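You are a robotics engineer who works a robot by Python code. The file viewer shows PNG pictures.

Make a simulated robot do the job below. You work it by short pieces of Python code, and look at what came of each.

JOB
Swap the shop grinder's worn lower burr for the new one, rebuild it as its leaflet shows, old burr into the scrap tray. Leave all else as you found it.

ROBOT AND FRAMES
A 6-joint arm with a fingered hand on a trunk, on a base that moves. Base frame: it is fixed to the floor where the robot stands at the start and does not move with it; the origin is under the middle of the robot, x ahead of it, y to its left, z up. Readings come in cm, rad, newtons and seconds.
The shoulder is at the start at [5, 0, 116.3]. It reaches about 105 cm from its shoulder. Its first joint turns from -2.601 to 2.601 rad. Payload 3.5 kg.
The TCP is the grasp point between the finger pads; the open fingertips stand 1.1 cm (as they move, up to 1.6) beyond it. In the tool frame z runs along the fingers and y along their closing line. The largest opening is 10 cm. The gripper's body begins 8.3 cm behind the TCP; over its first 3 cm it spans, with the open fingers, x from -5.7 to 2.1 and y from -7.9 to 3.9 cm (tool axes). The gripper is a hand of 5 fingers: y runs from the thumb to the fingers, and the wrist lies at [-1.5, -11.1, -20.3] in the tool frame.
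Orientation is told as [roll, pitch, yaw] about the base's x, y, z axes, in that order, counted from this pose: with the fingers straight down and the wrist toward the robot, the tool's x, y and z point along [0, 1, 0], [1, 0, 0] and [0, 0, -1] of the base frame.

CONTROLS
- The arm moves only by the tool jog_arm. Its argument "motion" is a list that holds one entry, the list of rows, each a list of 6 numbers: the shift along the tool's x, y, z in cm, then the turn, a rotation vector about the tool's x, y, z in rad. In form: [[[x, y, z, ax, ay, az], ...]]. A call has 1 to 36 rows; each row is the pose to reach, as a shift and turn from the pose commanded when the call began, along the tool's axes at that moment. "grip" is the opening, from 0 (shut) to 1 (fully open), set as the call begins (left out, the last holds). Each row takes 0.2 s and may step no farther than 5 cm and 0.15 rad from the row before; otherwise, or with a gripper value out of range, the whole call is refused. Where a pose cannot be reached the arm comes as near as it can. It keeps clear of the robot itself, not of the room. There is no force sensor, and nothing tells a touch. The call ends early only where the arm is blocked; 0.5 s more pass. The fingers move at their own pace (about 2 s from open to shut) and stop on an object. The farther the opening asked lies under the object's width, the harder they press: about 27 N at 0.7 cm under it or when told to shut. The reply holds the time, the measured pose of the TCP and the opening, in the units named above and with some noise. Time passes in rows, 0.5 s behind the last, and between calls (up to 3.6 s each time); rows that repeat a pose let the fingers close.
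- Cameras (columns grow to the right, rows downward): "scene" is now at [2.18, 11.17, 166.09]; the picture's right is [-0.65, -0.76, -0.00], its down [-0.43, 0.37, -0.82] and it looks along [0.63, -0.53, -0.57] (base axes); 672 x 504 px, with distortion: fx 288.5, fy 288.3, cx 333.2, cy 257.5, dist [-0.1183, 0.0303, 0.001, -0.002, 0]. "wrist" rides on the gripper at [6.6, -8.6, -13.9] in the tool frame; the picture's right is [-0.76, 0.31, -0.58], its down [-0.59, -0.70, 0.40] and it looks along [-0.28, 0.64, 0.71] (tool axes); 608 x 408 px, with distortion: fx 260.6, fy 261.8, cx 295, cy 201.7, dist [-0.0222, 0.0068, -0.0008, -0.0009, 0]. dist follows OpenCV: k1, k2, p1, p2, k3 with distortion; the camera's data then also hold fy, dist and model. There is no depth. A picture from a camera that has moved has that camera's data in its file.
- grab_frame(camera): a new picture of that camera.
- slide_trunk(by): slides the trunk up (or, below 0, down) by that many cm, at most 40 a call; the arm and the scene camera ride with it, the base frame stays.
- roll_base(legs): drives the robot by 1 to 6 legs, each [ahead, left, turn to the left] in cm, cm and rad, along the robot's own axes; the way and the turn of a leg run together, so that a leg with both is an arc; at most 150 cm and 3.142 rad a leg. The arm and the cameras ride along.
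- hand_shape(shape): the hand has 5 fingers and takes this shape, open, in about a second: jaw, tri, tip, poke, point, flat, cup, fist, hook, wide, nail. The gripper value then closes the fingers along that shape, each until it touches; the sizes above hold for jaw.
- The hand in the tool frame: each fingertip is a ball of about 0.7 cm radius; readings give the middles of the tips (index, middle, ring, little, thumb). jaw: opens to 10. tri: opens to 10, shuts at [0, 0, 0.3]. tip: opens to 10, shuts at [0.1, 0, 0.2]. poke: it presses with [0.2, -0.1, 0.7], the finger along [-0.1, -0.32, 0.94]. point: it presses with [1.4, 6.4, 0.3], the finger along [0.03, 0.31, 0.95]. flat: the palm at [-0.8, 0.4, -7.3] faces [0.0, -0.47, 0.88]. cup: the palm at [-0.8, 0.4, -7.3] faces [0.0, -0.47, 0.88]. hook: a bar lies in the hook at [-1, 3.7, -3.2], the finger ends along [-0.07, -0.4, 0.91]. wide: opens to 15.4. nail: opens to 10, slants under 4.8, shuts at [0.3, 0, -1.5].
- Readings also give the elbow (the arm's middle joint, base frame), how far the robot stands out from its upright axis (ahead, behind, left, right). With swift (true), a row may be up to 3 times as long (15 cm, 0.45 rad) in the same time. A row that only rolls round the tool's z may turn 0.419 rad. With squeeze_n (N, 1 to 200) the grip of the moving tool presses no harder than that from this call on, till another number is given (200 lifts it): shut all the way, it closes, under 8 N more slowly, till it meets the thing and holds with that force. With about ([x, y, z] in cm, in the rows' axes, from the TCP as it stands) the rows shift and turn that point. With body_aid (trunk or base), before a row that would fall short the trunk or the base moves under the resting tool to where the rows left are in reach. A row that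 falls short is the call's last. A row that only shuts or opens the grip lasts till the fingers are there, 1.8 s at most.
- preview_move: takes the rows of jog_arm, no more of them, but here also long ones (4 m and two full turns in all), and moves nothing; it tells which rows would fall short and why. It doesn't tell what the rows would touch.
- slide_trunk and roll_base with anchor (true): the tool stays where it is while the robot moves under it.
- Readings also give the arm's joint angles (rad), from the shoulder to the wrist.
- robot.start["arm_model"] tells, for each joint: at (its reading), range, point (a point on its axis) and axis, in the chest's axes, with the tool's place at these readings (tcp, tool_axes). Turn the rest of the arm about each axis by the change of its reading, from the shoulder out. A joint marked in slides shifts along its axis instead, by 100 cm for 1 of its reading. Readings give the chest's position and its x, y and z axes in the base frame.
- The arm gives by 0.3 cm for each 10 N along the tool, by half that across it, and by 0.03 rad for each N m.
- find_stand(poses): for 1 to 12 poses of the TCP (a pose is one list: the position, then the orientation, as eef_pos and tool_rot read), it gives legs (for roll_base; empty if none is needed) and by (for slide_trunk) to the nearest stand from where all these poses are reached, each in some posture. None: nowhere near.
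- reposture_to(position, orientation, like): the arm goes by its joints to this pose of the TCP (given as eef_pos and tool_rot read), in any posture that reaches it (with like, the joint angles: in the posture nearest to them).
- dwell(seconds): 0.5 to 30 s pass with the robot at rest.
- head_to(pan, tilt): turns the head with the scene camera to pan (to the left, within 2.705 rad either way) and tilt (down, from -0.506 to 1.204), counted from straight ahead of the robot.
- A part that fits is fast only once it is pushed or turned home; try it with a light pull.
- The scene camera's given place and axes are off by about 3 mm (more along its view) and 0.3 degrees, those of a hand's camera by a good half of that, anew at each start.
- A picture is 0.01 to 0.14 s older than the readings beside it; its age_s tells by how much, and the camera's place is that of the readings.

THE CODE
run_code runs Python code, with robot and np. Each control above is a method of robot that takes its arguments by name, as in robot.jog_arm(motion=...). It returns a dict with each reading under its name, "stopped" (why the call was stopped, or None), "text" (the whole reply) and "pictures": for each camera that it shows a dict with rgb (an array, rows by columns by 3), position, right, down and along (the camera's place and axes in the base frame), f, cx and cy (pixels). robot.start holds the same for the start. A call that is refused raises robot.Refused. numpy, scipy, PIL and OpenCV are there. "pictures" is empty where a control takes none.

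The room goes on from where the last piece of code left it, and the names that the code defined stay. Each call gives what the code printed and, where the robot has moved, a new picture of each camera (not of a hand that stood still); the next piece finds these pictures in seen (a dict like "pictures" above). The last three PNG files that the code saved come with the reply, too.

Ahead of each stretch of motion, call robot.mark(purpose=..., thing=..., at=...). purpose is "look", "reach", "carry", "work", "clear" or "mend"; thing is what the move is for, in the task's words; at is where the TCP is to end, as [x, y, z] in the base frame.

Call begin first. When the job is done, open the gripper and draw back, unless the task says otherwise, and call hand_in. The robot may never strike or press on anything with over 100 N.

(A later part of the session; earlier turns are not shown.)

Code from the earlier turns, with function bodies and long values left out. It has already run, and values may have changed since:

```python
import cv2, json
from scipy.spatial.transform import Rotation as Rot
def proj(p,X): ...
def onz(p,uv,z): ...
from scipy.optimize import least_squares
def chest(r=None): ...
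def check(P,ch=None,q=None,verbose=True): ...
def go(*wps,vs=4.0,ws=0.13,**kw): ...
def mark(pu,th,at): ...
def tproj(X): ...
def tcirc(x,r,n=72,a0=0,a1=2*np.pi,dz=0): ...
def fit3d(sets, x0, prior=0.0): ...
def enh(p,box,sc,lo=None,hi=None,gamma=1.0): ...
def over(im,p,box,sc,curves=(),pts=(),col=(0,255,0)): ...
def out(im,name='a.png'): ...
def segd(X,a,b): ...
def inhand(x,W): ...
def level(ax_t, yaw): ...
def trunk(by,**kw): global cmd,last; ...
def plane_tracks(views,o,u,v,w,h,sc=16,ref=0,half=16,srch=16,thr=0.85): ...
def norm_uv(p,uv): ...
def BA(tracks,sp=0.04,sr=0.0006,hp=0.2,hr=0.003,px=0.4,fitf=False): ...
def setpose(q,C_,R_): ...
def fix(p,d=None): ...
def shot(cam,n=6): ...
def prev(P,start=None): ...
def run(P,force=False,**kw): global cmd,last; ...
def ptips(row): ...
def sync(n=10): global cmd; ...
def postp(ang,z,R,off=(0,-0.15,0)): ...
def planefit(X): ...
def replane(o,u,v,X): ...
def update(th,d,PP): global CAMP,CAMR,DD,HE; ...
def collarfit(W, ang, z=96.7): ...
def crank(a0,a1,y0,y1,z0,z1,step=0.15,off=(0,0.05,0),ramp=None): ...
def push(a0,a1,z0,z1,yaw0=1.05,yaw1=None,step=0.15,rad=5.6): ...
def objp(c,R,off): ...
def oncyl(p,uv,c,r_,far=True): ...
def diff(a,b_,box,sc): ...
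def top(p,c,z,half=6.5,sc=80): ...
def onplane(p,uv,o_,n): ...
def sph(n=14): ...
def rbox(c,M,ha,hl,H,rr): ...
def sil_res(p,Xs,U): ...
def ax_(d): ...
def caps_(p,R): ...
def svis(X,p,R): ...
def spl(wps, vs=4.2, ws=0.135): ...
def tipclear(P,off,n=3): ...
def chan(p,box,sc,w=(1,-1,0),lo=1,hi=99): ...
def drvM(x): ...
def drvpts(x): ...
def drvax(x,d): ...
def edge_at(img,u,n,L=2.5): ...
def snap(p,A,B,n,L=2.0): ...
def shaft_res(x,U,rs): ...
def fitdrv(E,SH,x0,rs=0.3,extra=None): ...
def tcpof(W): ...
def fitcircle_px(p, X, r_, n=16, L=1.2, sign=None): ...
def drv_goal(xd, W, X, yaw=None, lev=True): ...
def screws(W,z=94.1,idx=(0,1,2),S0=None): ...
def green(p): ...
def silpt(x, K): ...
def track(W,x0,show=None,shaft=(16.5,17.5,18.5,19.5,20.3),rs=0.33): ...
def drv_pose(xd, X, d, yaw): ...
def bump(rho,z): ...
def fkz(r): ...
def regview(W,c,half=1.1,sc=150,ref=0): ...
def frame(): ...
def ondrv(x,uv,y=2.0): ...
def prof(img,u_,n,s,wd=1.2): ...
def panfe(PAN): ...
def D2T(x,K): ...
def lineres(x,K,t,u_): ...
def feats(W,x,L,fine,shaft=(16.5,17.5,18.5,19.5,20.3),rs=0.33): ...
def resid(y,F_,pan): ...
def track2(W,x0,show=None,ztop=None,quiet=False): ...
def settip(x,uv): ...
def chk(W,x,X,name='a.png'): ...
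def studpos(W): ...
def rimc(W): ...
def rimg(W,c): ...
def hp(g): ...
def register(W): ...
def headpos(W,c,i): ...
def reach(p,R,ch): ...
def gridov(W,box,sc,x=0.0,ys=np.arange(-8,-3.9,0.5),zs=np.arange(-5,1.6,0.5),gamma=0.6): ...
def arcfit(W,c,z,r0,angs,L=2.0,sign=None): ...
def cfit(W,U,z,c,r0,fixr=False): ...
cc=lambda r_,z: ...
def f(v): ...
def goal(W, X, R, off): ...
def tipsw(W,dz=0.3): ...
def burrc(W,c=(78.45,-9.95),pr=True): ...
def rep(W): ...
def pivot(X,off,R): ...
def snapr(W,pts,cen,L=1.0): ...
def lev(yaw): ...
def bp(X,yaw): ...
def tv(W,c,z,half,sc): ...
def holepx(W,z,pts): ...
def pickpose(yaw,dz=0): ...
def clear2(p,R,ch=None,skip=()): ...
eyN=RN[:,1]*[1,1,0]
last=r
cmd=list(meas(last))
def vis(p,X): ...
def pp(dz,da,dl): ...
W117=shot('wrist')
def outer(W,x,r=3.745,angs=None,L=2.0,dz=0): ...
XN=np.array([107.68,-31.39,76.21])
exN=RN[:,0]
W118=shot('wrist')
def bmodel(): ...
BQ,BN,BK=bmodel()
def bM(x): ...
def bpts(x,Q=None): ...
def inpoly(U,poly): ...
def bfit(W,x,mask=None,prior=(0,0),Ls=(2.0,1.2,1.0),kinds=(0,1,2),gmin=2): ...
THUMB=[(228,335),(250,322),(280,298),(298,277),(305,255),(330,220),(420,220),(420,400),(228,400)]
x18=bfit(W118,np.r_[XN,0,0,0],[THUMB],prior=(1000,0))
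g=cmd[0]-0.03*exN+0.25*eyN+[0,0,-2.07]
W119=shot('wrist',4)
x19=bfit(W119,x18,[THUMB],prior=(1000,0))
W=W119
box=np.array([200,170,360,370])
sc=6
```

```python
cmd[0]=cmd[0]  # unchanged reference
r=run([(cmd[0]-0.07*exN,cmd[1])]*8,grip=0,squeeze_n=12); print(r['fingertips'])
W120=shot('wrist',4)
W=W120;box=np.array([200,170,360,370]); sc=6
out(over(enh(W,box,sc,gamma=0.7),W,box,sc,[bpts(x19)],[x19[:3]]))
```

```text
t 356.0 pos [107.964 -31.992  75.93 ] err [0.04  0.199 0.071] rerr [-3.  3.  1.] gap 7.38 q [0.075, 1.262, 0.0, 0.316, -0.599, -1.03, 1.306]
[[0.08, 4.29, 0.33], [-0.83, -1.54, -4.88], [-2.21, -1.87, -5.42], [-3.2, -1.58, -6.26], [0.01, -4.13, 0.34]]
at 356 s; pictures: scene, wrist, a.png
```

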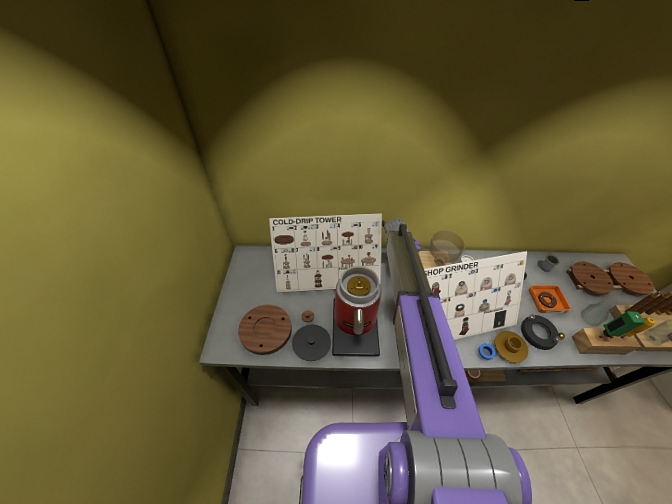

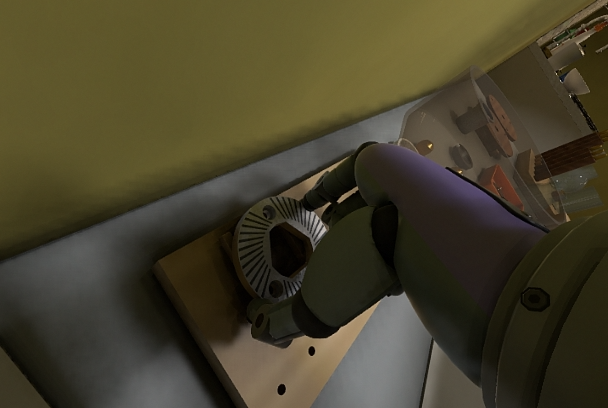

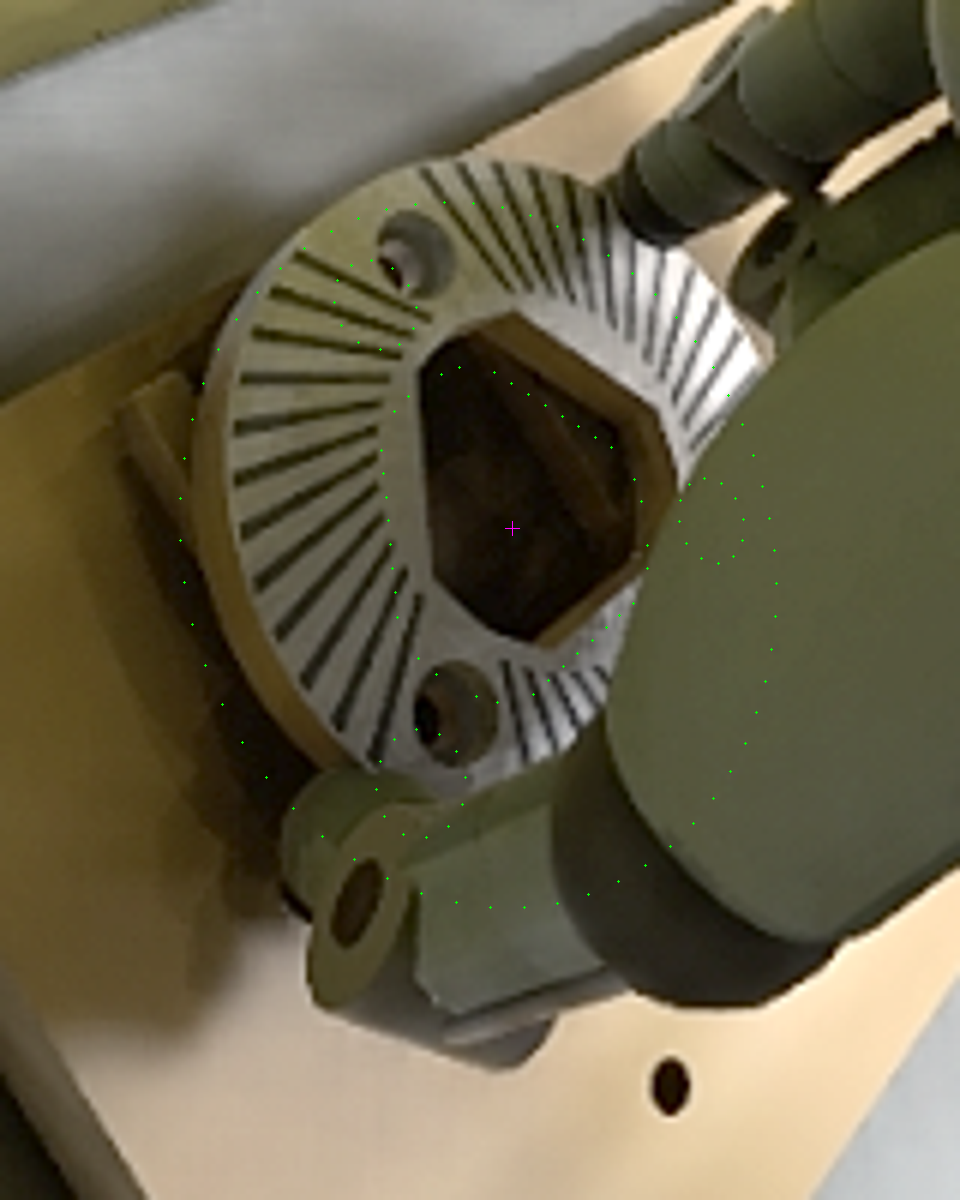

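```python
THUMB2=[(243,300),(262,294),(278,297),(298,286),(301,265),(312,245),(330,222),(420,220),(420,400),(243,400)]
INDEX2=[(299,195),(303,208),(311,213),(322,205),(335,195),(320,180)]
x20=bfit(W120,x19+np.r_[0.85*eyN,0,0,0],[THUMB2,INDEX2],prior=(0,0),Ls=(3,2,1.2,1.0))
def inh(x,W):
    pt,Rt=tcpof(W); return Rt.T@(x[:3]-pt),Rt.T@bM(x)
def fromh(h,W):
    pt,Rt=tcpof(W); M=Rt@h[1]; a=M[:,2]; v=np.cross([0,0,1],a); rv=v/(np.linalg.norm(v)+1e-12)*np.arcsin(np.linalg.norm(v))
    yaw=(Rot.from_rotvec(rv).inv()*Rot.from_matrix(M)).as_rotvec()[2]
    return np.r_[pt+Rt@h[0],rv[:2],yaw]
h20=inh(x20,W120); print(h20)
pN=cmd[0].copy(); RNc=cmd[1].copy()
mark('carry','new lower burr',[78.47,-9.95,94.3])
go((pN+[0,0,0.6],RNc),(pN+[0,0,1.6],RNc),(pN+[-0.05,0,3.0],RNc),vs=1.5)
W121=shot('wrist',4); print(last['fingertips'])
x21=bfit(W121,fromh(h20,W121),[THUMB2,INDEX2],Ls=(3,2,1.2,1.0)); h21=inh(x21,W121); print(h21)
W=W121;box=np.array([200,170,360,370]); sc=6
out(over(enh(W,box,sc,gamma=0.7),W,box,sc,[bpts(x21)],[x21[:3]]))
```

```text
bfit [107.982 -32.016  76.142] tilt [-0.1  0.9] yaw -1.1 n 74 rms 0.37
(array([ 0.017,  0.013, -0.196]), array([[ 0.884,  0.468,  0.012],
       [ 0.467, -0.882, -0.055],
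       [-0.015,  0.055, -0.998]]))
t 357.1 pos [108.    -32.221  78.93 ] err [ 0.126 -0.03   0.071] rerr [-3.  3.  1.] gap 7.37 q [0.077, 1.3, 0.0, 0.307, -0.583, -1.061, 1.278]
[[0.08, 4.29, 0.33], [-0.83, -1.54, -4.88], [-2.21, -1.87, -5.42], [-3.2, -1.58, -6.26], [0.01, -4.13, 0.34]]
bfit [107.909 -32.391  78.989] tilt [-0.2 -1.5] yaw 0.2 n 70 rms 0.4
(array([-0.062,  0.161,  0.04 ]), array([[ 0.894,  0.448, -0.026],
       [ 0.445, -0.892, -0.075],
       [-0.057,  0.055, -0.997]]))
at 357 s; pictures: scene, wrist, a.png
```

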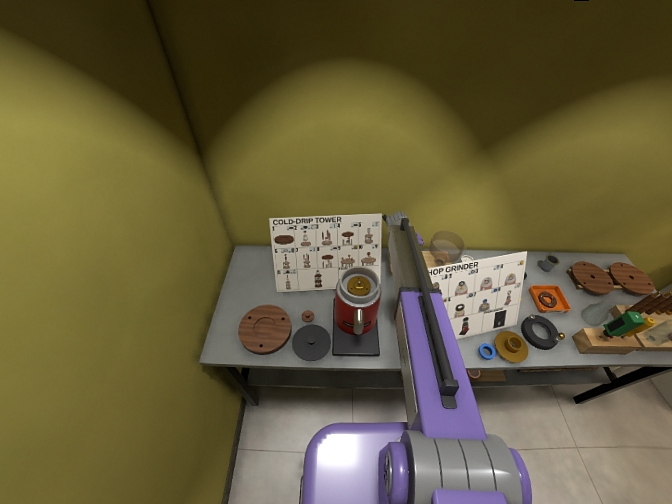

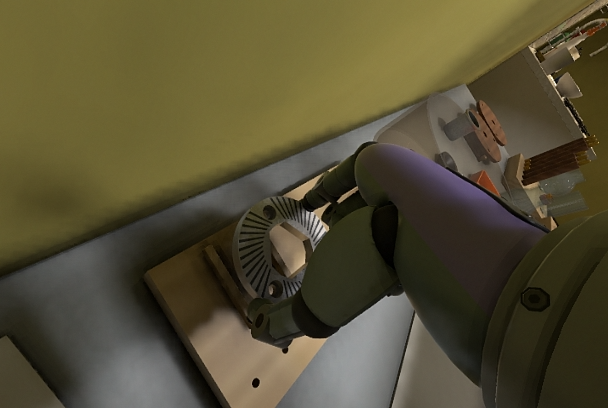

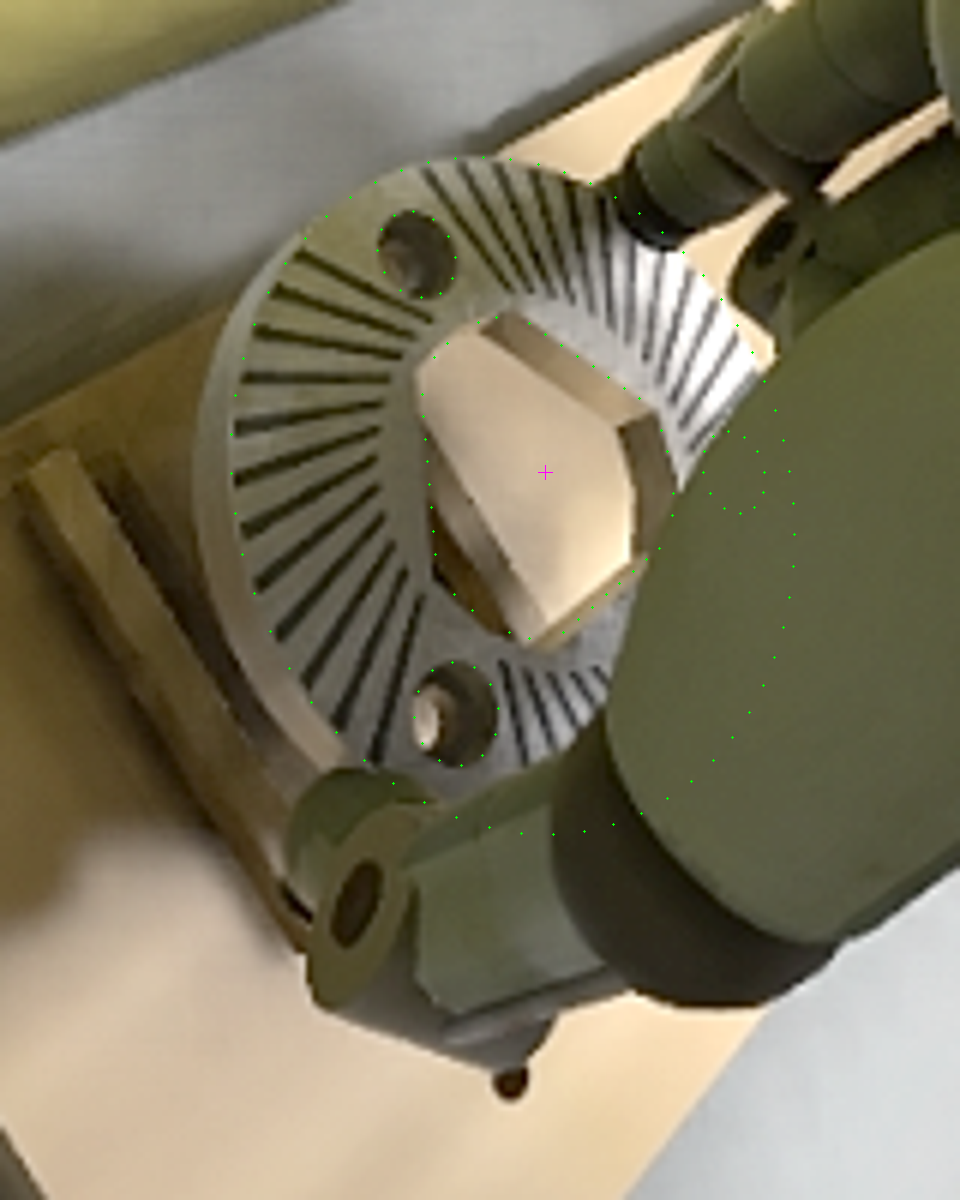

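```python
x20z=bfit(W120,np.r_[x20[:3],0,0,0],[THUMB2,INDEX2],prior=(1000,0),Ls=(1.5,1.0,1.0)); hB=inh(x20z,W120); print(hB[0])
G0n=np.array([78.47,-9.95,94.3])
wps=[((107.3,-32.35,81.6),RNc),((106.7,-32.8,85.0),RNc),((105.8,-32.9,88.5),RNc),((103.6,-32.0,94.2),RNc),((98,-28,99.5),RNc),((88,-18.5,102),RNc),((80.5,-11.8,101),RNc),((78.5,-10.0,98.8),RNc)]
P=spl(wps,vs=3.2)
for p,R in P: print(p, clear2(p,R)[:2], round(reach(p,R,chest()),1))
check(P+[(G0n,RNc)]); print(prev(P+[(G0n,RNc)]))
```

```text
bfit [107.983 -32.013  76.133] tilt [-0.  0.] yaw -0.7 n 73 rms 0.4
[ 0.019  0.01  -0.187]
[107.247 -32.377  81.886] [(1.2, 'cold', 'cam'), (1.8, 'hopper', 'palm')] 77.2
[106.719 -32.795  84.908] [(1.5, 'cold', 'cam'), (2.7, 'hopper', 'index')] 76.1
[105.974 -32.896  87.913] [(2.4, 'hopper', 'index'), (3.1, 'cold', 'cam')] 74.8
[105.052 -32.717  90.861] [(4.0, 'hopper', 'index'), (5.5, 'cold', 'cam')] 73.5
[103.897 -32.145  93.674] [(6.5, 'hopper', 'index'), (7.5, 'cold', 'thumb')] 72.0
[102.226 -31.186  96.086] [(8.5, 'cold', 'thumb'), (9.1, 'hopper', 'index')] 70.1
[100.275 -29.781  98.032] [(9.9, 'cold', 'thumb'), (11.4, 'wall', 'cam')] 68.0
[ 98.112 -28.09   99.451] [(11.7, 'cold', 'thumb'), (12.8, 'shop', 'curl')] 65.8
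[ 95.87  -26.154 100.355] [(11.0, 'grinder', 'thumb'), (11.6, 'shop', 'curl')] 63.5
[ 93.696 -24.072 101.084] [(8.5, 'grinder', 'thumb'), (10.6, 'shop', 'curl')] 61.5
[ 91.533 -21.922 101.626] [(6.4, 'grinder', 'thumb'), (9.8, 'shop', 'curl')] 59.5
[ 89.337 -19.761 101.943] [(5.0, 'grinder', 'thumb'), (9.3, 'shop', 'curl')] 57.6
[ 87.071 -17.652 101.984] [(4.6, 'grinder', 'thumb'), (9.5, 'shop', 'curl')] 55.7
[ 84.767 -15.587 101.821] [(4.4, 'grinder', 'thumb'), (7.5, 'grinder', 'index')] 53.8
[ 82.462 -13.546 101.478] [(4.3, 'grinder', 'thumb'), (5.1, 'grinder', 'index')] 52.1
[ 80.2   -11.531 100.86 ] [(3.2, 'grinder', 'index'), (3.4, 'grinder', 'thumb')] 50.5
[ 78.5 -10.   98.8] [(1.4, 'grinder', 'index'), (1.8, 'grinder', 'thumb')] 49.4
17 / 18 [78.47 -9.95 94.3 ] q [-0.347  1.455  0.     0.018 -0.592 -1.416  1.556]  []
(True, 'every row is in reach\nfingertips at the last pose, as now bent (base frame): [[73.2, -36.0, 93.7], [71.4, -30.8, 99.3], [69.9, -30.7, 99.8], [69.0, -31.1, 100.6], [71.7, -27.8, 94.2]]')
at 357 s; pictures: scene, wrist
```

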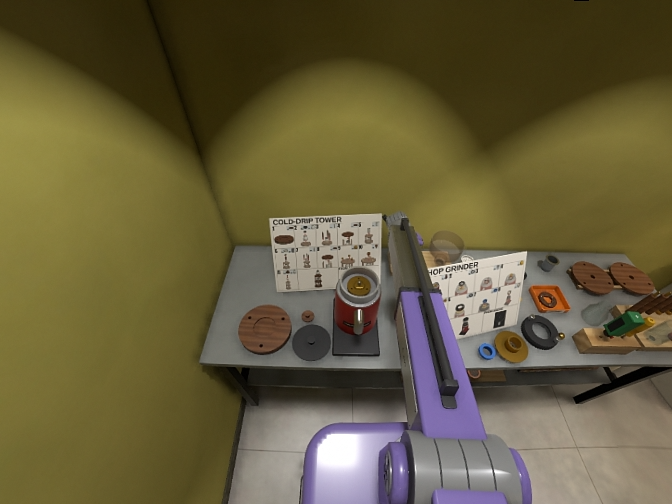

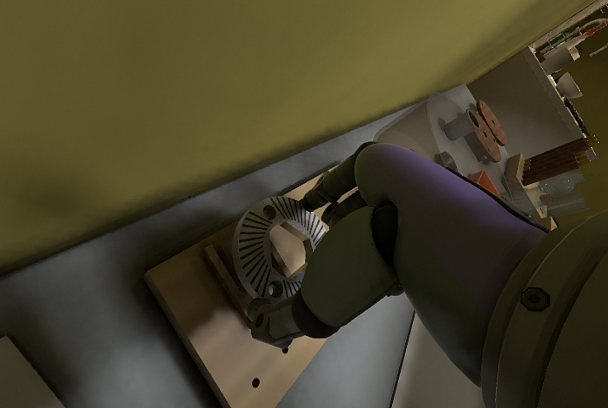

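```python
wps=wps[:-2]+[((81.5,-12.6,101.4),RNc),((78.5,-10.0,100.0),RNc)]
P=spl(wps,vs=3.2)
mark('carry','new lower burr',[78.47,-9.95,94.3])
run(P)
W122=shot('wrist'); S122=shot('scene'); print(last['fingertips'])
W=W122
x22=bfit(W,fromh(hB,W),[THUMB2,INDEX2],Ls=(2,1.2,1.0)); print(inh(x22,W))
box=np.array([140,170,360,400]); sc=5
out(over(enh(W,box,sc,gamma=0.7),W,box,sc,[bpts(x22),tcirc([78.47,-9.95,95.75,0,0],5.53),tcirc([78.47,-9.95,93.45,0,0],3.85)],[x22[:3]]))
out(tv(W,(78.47,-9.95),93.45,6.5,77),'b.png')
```

```text
t 361.7 pos [ 78.619 -10.001 100.18 ] err [ 0.119 -0.001  0.18 ] rerr [-3.  3.  1.] gap 7.55 q [-0.344, 1.574, 0.0, 0.017, -0.586, -1.518, 1.485]
[[-0.05, 4.47, 0.31], [-0.83, -1.54, -4.88], [-2.37, -1.86, -5.5], [-3.24, -1.68, -6.36], [-0.07, -4.0, 0.3]]
bfit [ 78.687 -10.262 100.278] tilt [ 0.5 -0.1] yaw -1.3 n 72 rms 0.39
(array([-0.021,  0.123, -0.098]), array([[ 0.883,  0.469, -0.007],
       [ 0.468, -0.882, -0.052],
       [-0.031,  0.042, -0.999]]))
at 362 s; pictures: scene, wrist, a.png, b.png
```

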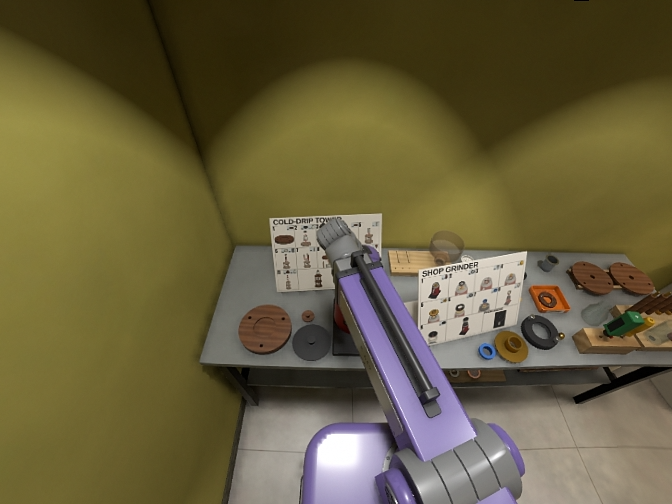

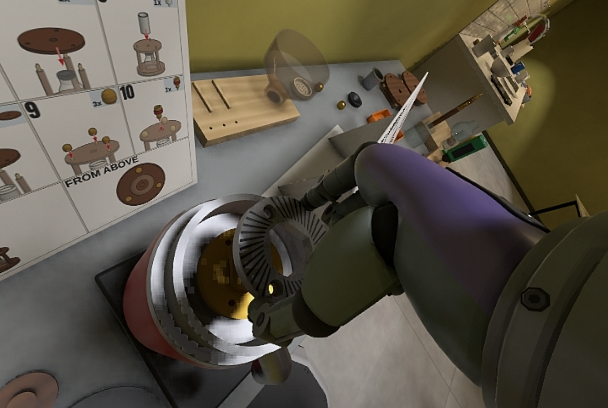

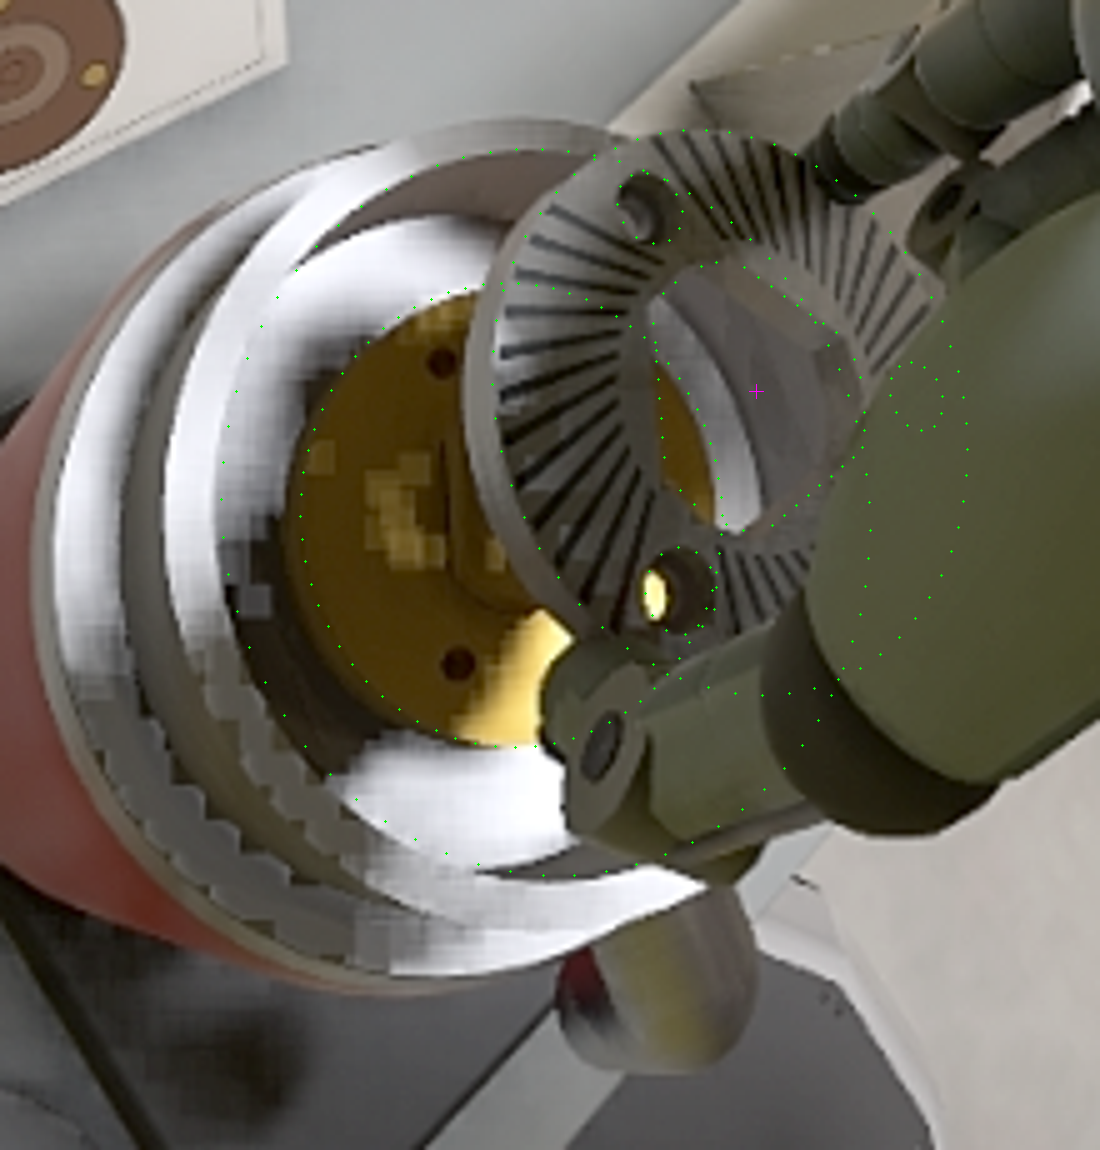

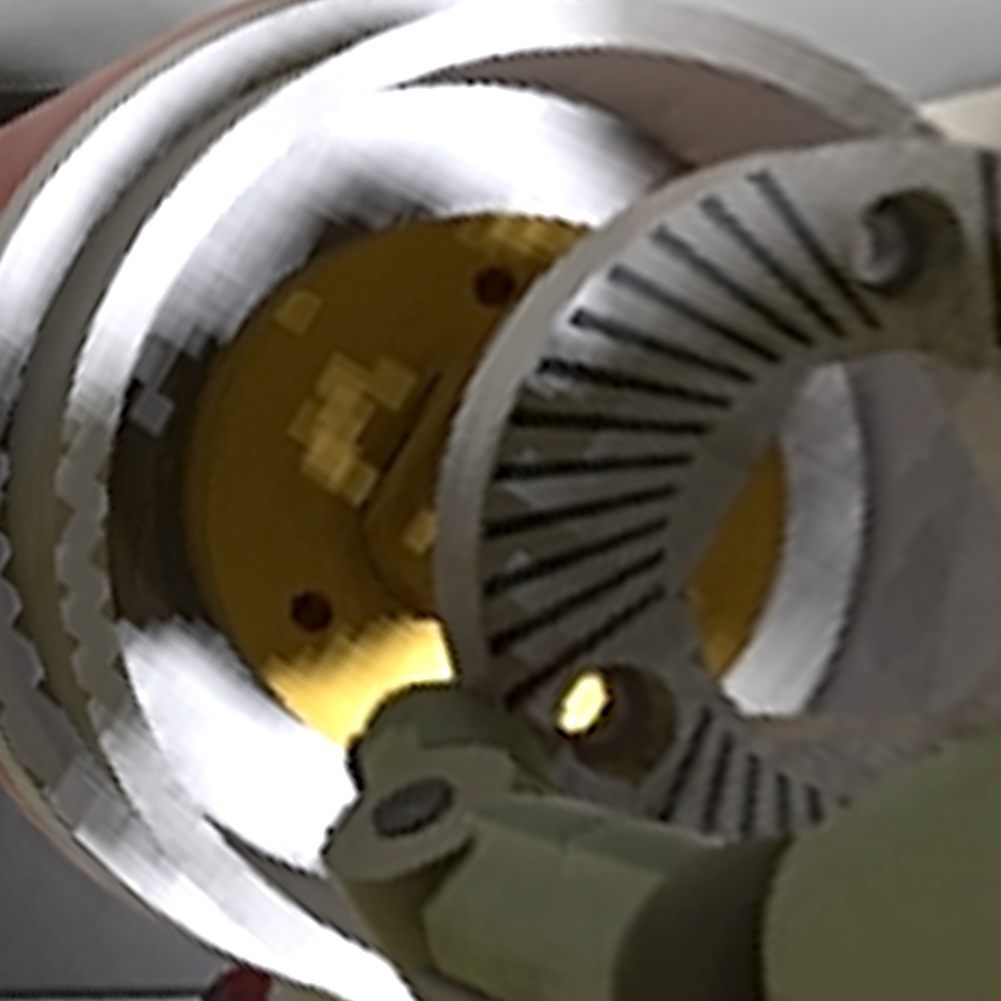

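```python
W=W122
H0,r0,_=fitcircle_px(W,(81.26,-9.87,93.45),0.25,L=1.5); H1,r1,_=fitcircle_px(W,(77.06,-7.49,93.45),0.25,L=1.5); print(H0,r0,H1,r1,np.linalg.norm(H0-H1),np.degrees(np.arctan2(*(H0-H1)[1::-1])))
xr=np.array([78.47,-9.95,95.75,0,0])
for it in range(2):
    Ui=outer(W,xr,5.53,np.radians(np.r_[-30:15:5,175:200:5]),2); Uo=outer(W,xr,6.25,np.radians(np.r_[-35:0:5,25:95:6,175:200:5]),2)
    xr,m=fit3d([(W,Ui,5.53,0),(W,Uo,6.25,0)],xr,prior=1000); print(xr,m)
box=np.array([150,170,330,400]); sc=5
out(over(enh(W,box,sc,gamma=0.7),W,box,sc,[tcirc(xr,5.53),tcirc(xr,6.25)],[H0,H1]))
# finger outlines with a y-z grid in the plane x=0.1
W=W121; box=np.array([230,140,400,360]); sc=6
im=enh(W,box,sc,gamma=0.6)
for y in np.arange(-7,7.1,1):
    for z in np.arange(-5,1.1,1):
        q=(tproj([0.1,y,z])+.5-box[:2])*sc; cv2.circle(im,(int(q[0]),int(q[1])),2,(255,255,0) if abs(y)==5 else (0,255,0),-1)
        if z==0 or y in(5,-5): cv2.putText(im,f'{int(y)},{int(z)}',(int(q[0])+3,int(q[1])),0,0.4,(255,255,255),1)
out(im,'b.png')
```

```text
[81.218 -9.928 93.45 ] 0.31970224590354074 [77.033 -7.493 93.45 ] 0.2703150045085959 4.841688651397678 -30.187970016958502
[ 78.439 -10.001  95.543   0.      0.   ] 0.88
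[ 78.443 -10.007  95.504   0.      0.   ] 0.87
at 362 s; pictures: a.png, b.png
```

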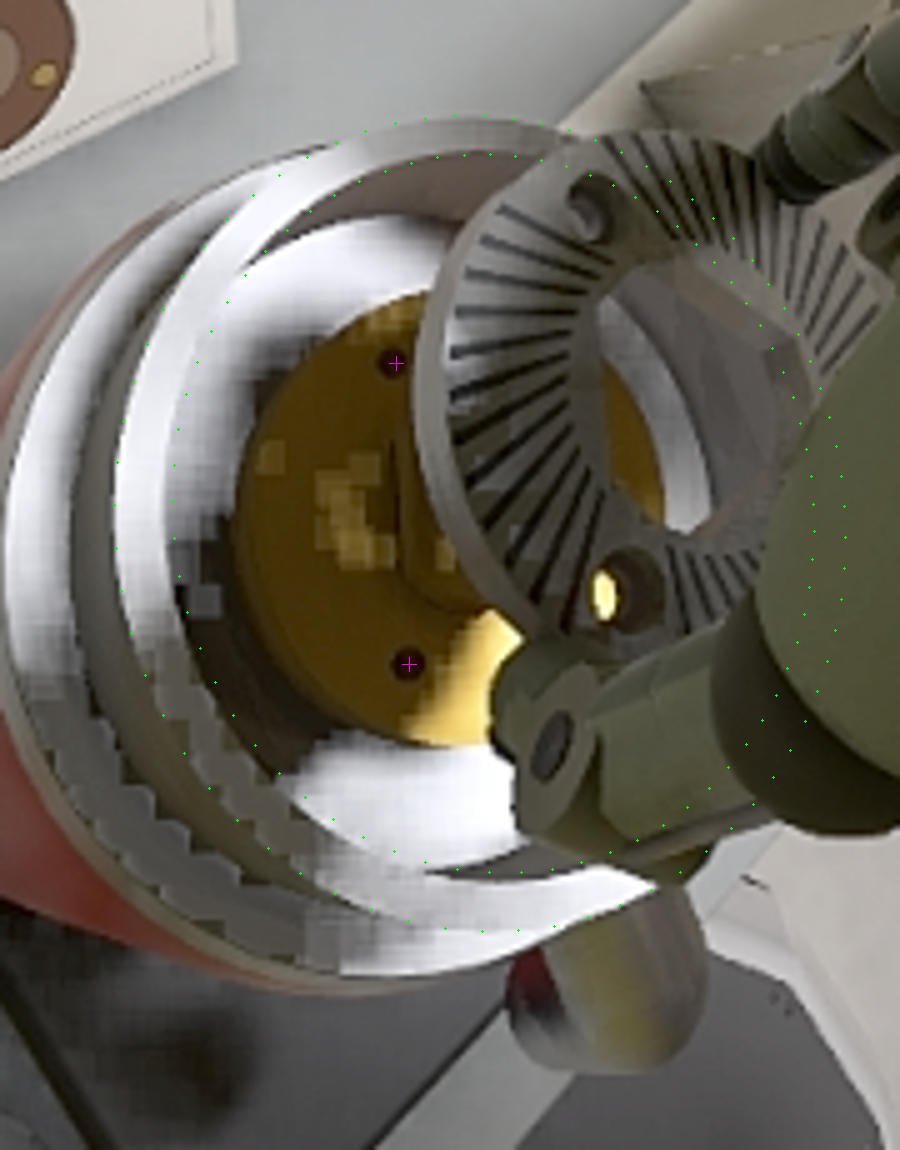

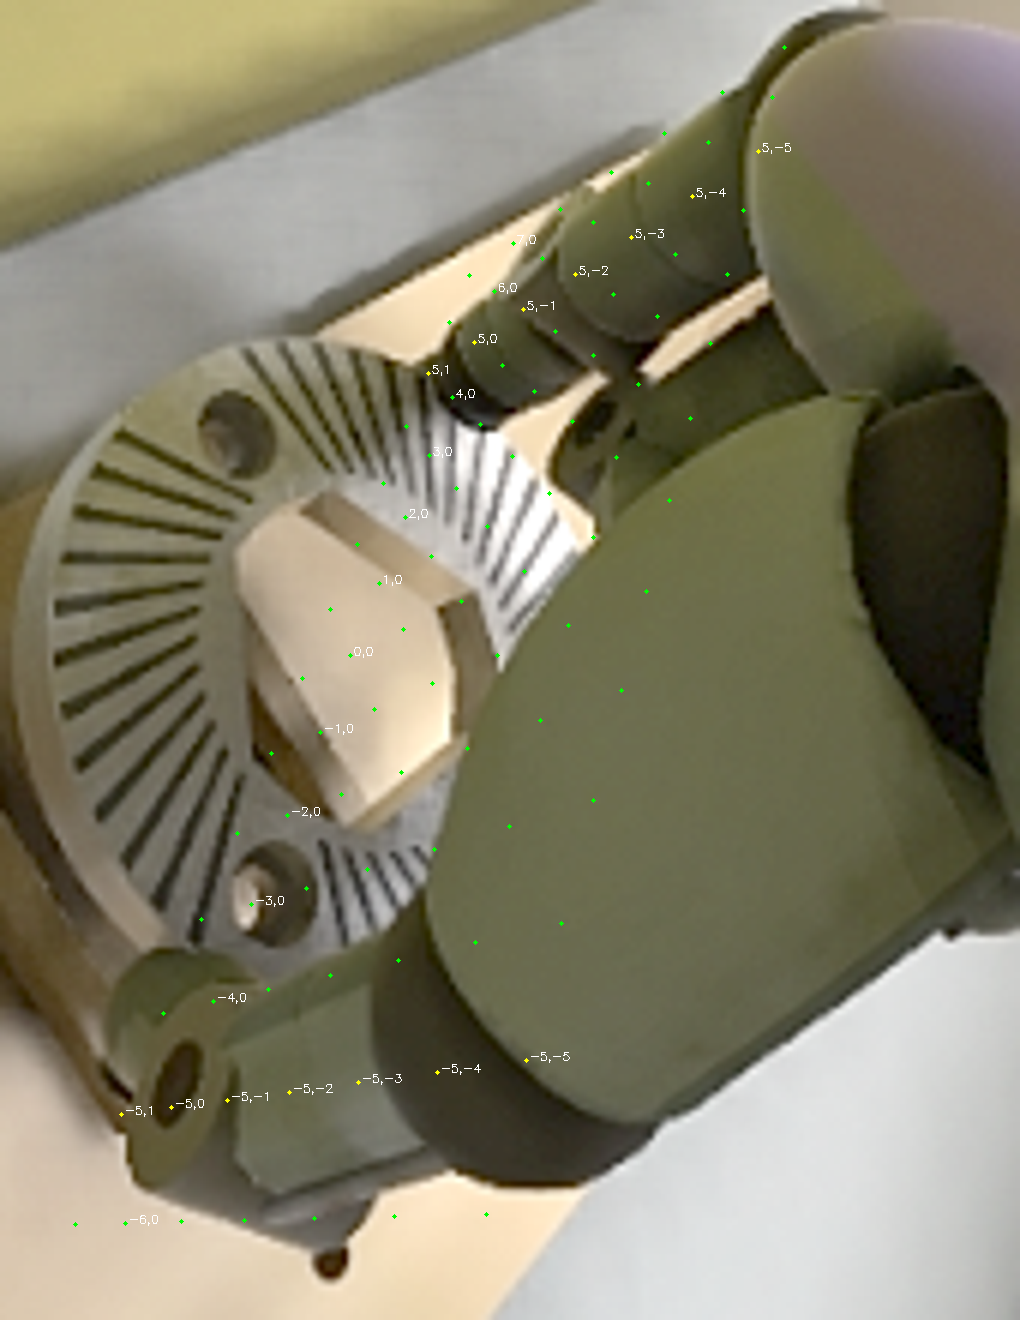

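```python
hB=(np.array([-0.01,0.09,-0.13]),inh(x22,W122)[1]); hB=(hB[0],Rot.from_matrix([inh(x22,W122)[1],inh(x20z,W120)[1]]).mean().as_matrix())
def bgoal(W,h,X,yaw=0,xp=0.0):
    M=Rot.from_rotvec(-xp*np.cross(eyN,[0,0,1])).as_matrix()@Rot.from_rotvec([0,0,yaw]).as_matrix()
    return goal(W,X,M@h[1].T,h[0])
g,Rg=bgoal(W122,hB,[78.42,-9.95,97.5],0,0.025); print(g,Rg, Rg[2,1])
mark('carry','new lower burr',[78.45,-9.95,94.3])
go((g,Rg),vs=1.3)
W123=shot('wrist'); W=W123
x23=bfit(W,fromh(hB,W),[THUMB2,INDEX2],Ls=(1.5,1.2,1.0)); print(inh(x23,W)[0])
box=np.array([160,160,360,400]); sc=5
out(over(enh(W,box,sc,gamma=0.7),W,box,sc,[bpts(x23),tcirc([78.43,-9.95,95.7,0,0],5.53),tcirc([78.43,-9.95,95.7,0,0],6.25),tcirc([78.42,-9.95,93.4,0,0],3.85)],[x23[:3],(81.22,-9.95,93.4),(77.02,-7.52,93.4),(77.02,-12.38,93.4)]))
```

```text
[78.234 -9.719 97.19 ] [[ 0.885  0.465 -0.038]
 [ 0.466 -0.882  0.071]
 [-0.    -0.081 -0.997]] -0.08051441630424672
t 362.8 pos [78.37  -9.689 97.22 ] err [0.136 0.029 0.03 ] rerr [-4.  4. -2.] gap 7.55 q [-0.342, 1.518, 0.0, 0.016, -0.564, -1.463, 1.496]
bfit [78.472 -9.88  97.377] tilt [2.  0.3] yaw -0.1 n 73 rms 0.37
[-0.005  0.102 -0.119]
at 363 s; pictures: scene, wrist, a.png
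```

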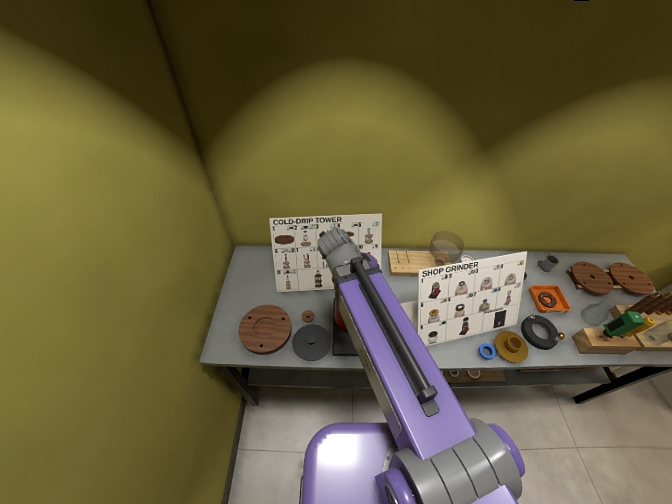

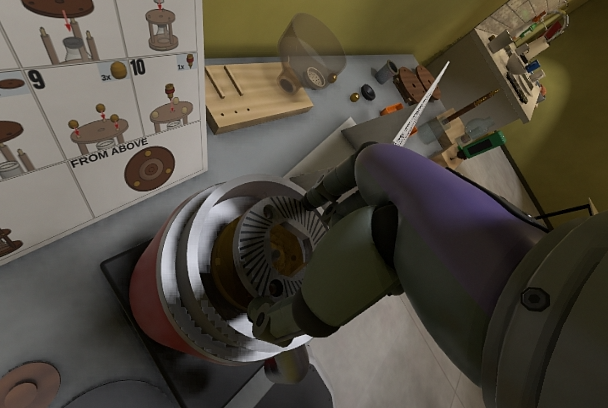

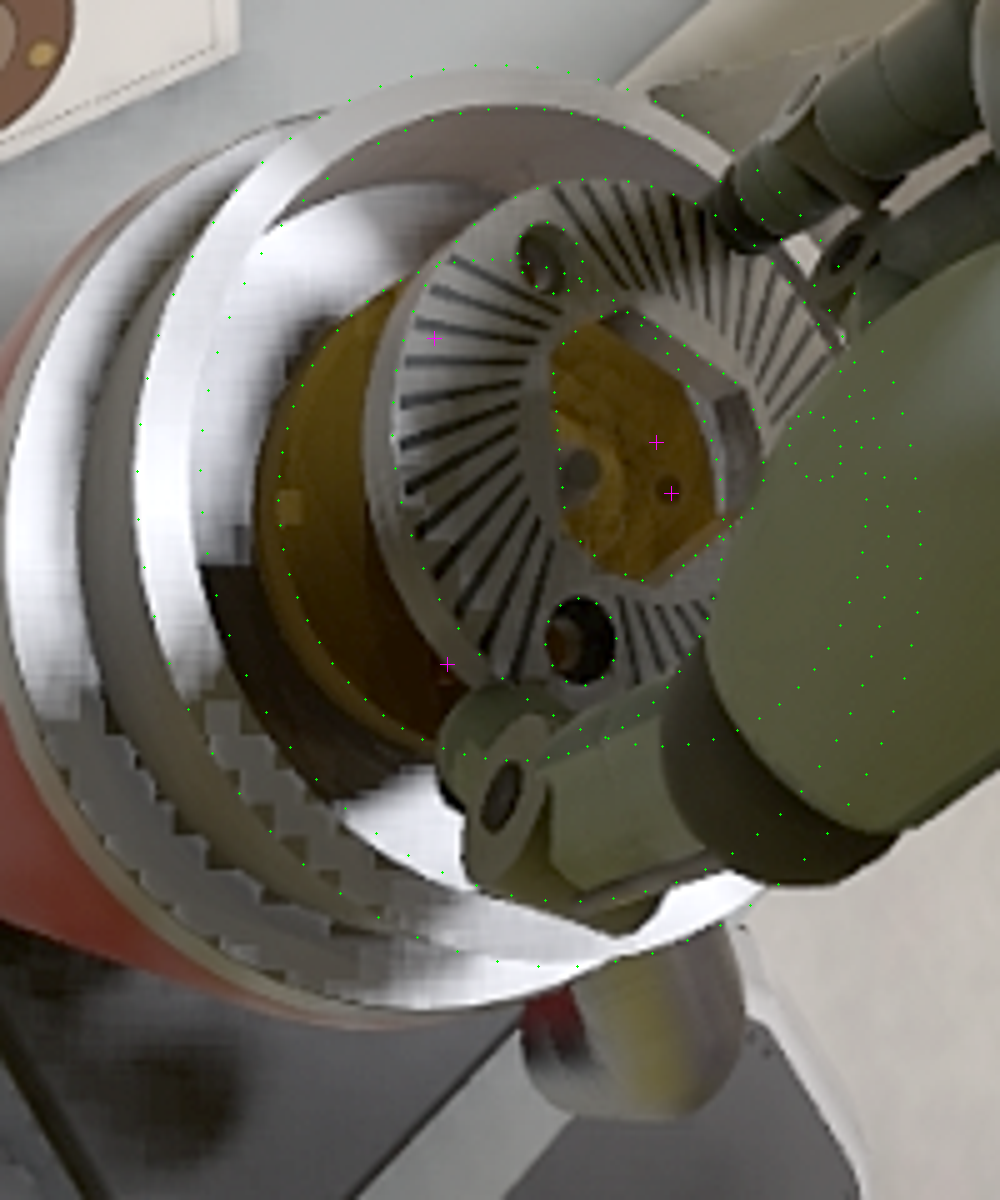

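```python
g=cmd[0]+[-0.01,-0.04,-2.2]
go((g,cmd[1]),vs=0.75)
W124=shot('wrist'); W=W124; print(last['fingertips'])
x24=bfit(W,fromh(hB,W),[THUMB2,INDEX2],Ls=(1.5,1.2,1.0)); print(inh(x24,W)[0])
def hubpts(c,z,r=1.68,yaw=0):
    V=[]
    for k in range(3):
        for t in np.radians([-24,0,24]): V.append([c[0]+r*np.cos(t+2.0944*k+yaw),c[1]+r*np.sin(t+2.0944*k+yaw),z])
    V=np.array(V+V[:1]); return np.concatenate([np.linspace(V[i],V[i+1],6) for i in range(9)])
c=(78.45,-9.93)
box=np.array([180,150,360,370]); sc=6
out(over(enh(W,box,sc,gamma=0.6),W,box,sc,[bpts(x24),tcirc([*c,95.7,0,0],5.53),tcirc([*c,95.7,0,0],6.25),hubpts(c,93.75),tcirc([*c,95.7,0,0],0.5,16)],[x24[:3]]))
```

```text
t 363.7 pos [78.249 -9.809 94.92 ] err [ 0.024 -0.05  -0.07 ] rerr [-1.  3. -1.] gap 7.55 q [-0.342, 1.471, 0.0, 0.017, -0.565, -1.424, 1.52]
[[-0.05, 4.47, 0.31], [-0.83, -1.54, -4.88], [-2.37, -1.86, -5.5], [-3.24, -1.68, -6.36], [-0.07, -4.0, 0.3]]
bfit [78.371 -9.947 95.064] tilt [2.1 0.2] yaw 0.1 n 80 rms 0.37
[-0.007  0.122 -0.087]
at 364 s; pictures: scene, wrist, a.png
```

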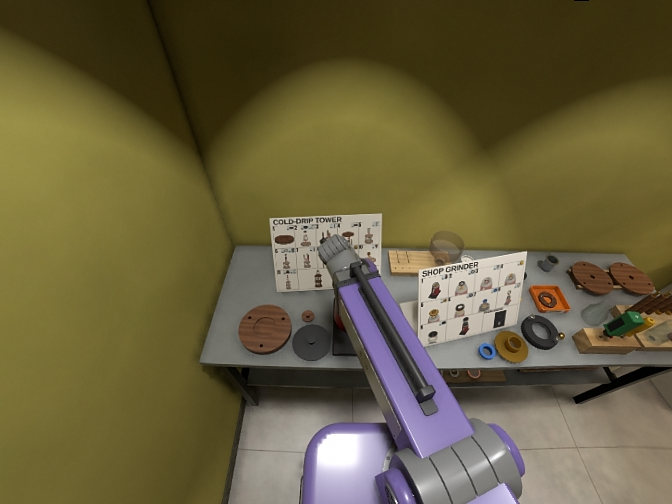

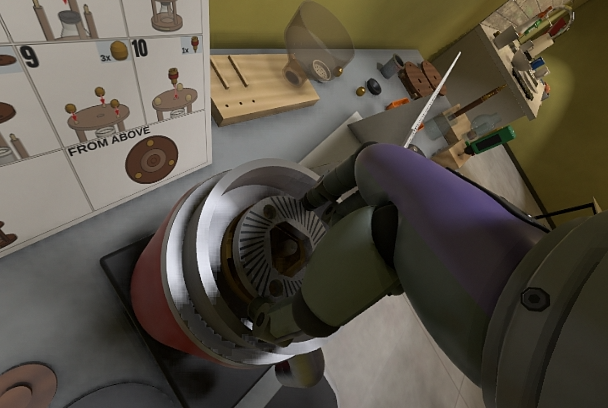

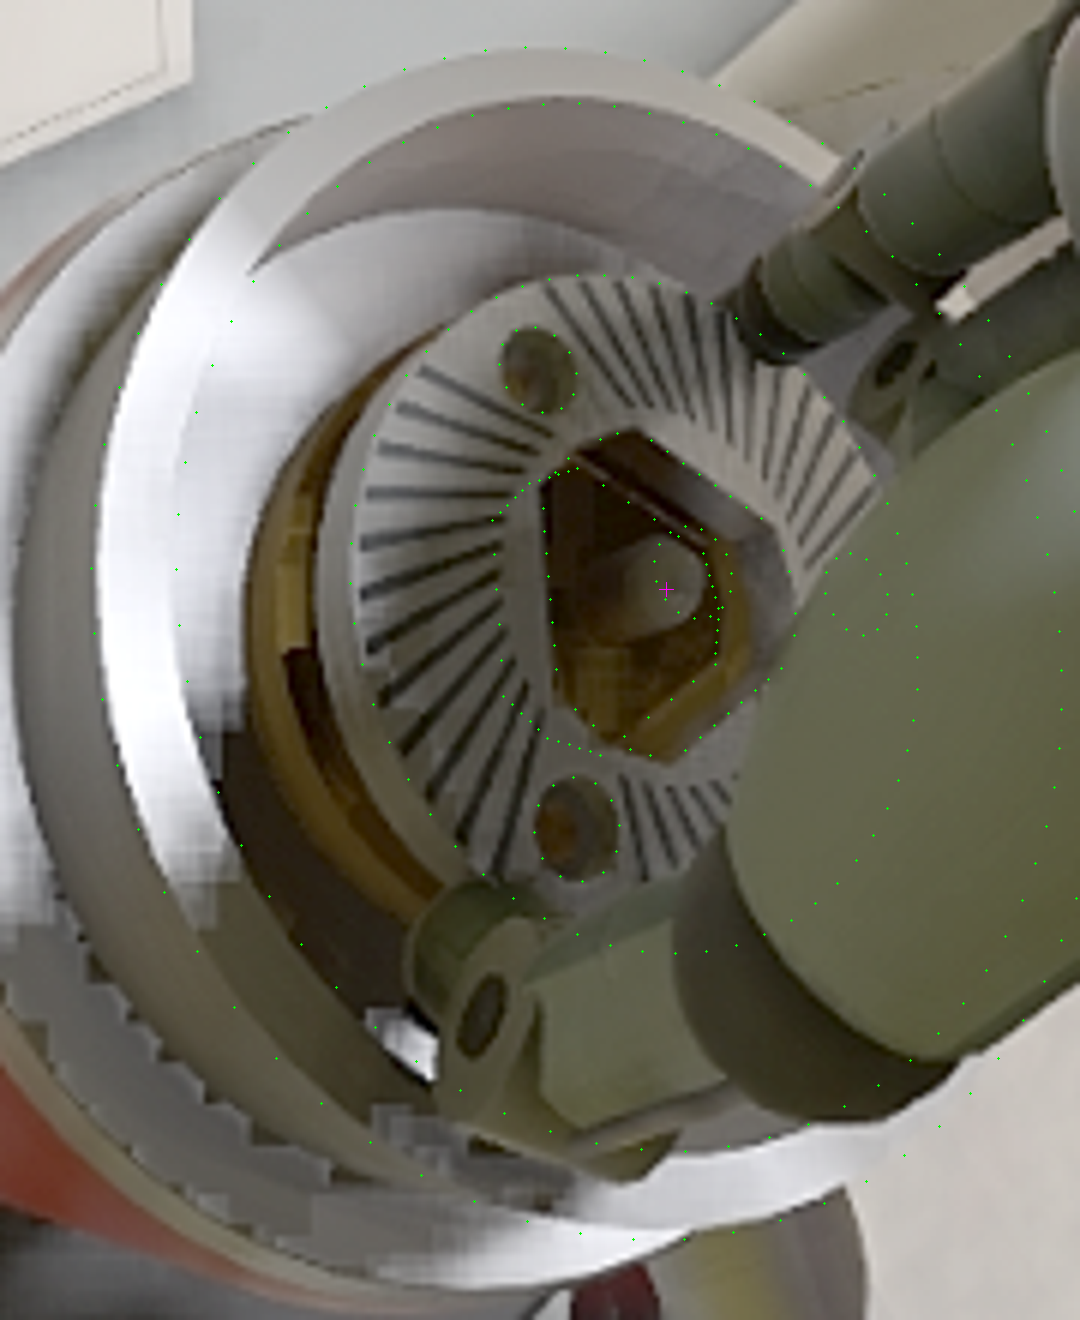

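```python
def rimfit(W,c,ai,ao,z=95.7,ri=5.6,ro=6.25,zf=True):
    x=np.array([c[0],c[1],z,0,0.])
    for L in (2.2,1.2):
        Ui=outer(W,x,ri,np.radians(ai),L); Uo=outer(W,x,ro,np.radians(ao),L)
        x,m=fit3d([(W,Ui,ri,0),(W,Uo,ro,0)],x,prior=1000)
    Xi=np.array([onz(W,u,x[2]) for u in Ui]); Xo=np.array([onz(W,u,x[2]) for u in Uo])
    print('rim',x[:3],m); print(' ri',np.linalg.norm(Xi[:,:2]-x[:2],axis=1).round(2)); print(' ro',np.linalg.norm(Xo[:,:2]-x[:2],axis=1).round(2))
    return x
rimfit(W124,c,np.r_[-55:10:6,62:100:6,150:165:5],np.r_[-50:-20:6,0:80:8,150:165:5])
rimfit(W123,c,np.r_[-55:10:6,60:110:6],np.r_[-50:-20:6,10:80:8,160:185:5])
rimfit(W122,c,np.r_[-30:15:5,60:100:6,175:200:5],np.r_[-35:0:5,25:95:6,175:200:5])
out(tv(W124,c,93.8,3,160))
```

```text
rim [78.456 -9.984 95.634] 0.41
 ri [5.61 5.61 5.63 5.6  5.62 5.6  5.63 5.61 5.61 5.64 5.62 5.61 5.62 5.62 5.62 5.61 5.62 5.62 5.62 5.61 5.66]
 ro [6.23 6.18 6.24 6.25 6.24 6.23 6.22 6.32 6.23 6.23 6.23 6.23 6.22 6.22 6.23 6.23 6.22 6.22]
rim [78.447 -9.935 95.576] 0.4
 ri [5.63 5.61 5.62 5.61 5.63 5.63 5.62 5.65 5.63 5.61 5.63 5.6  5.61 5.63 5.61 5.62 5.61 5.62 5.61 5.62]
 ro [6.23 6.21 6.25 6.2  6.2  6.24 6.23 6.23 6.24 6.24 6.23 6.22 6.23 6.22 6.24 6.24 6.22 6.36 6.24]
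rim [78.399 -9.953 95.564] 0.52
 ri [5.61 5.64 5.64 5.62 5.62 5.64 5.62 5.62 5.62 5.63 5.63 5.62 5.62 5.62 5.66 5.62 5.5  5.57 5.67 5.69 5.54]
 ro [6.23 6.24 6.21 6.21 6.24 6.22 6.23 6.24 6.24 6.24 6.24 6.24 6.25 6.23 6.25 6.23 6.22 6.23 6.21 6.21 6.3  6.34 6.14 6.35]
at 364 s; pictures: a.png
```

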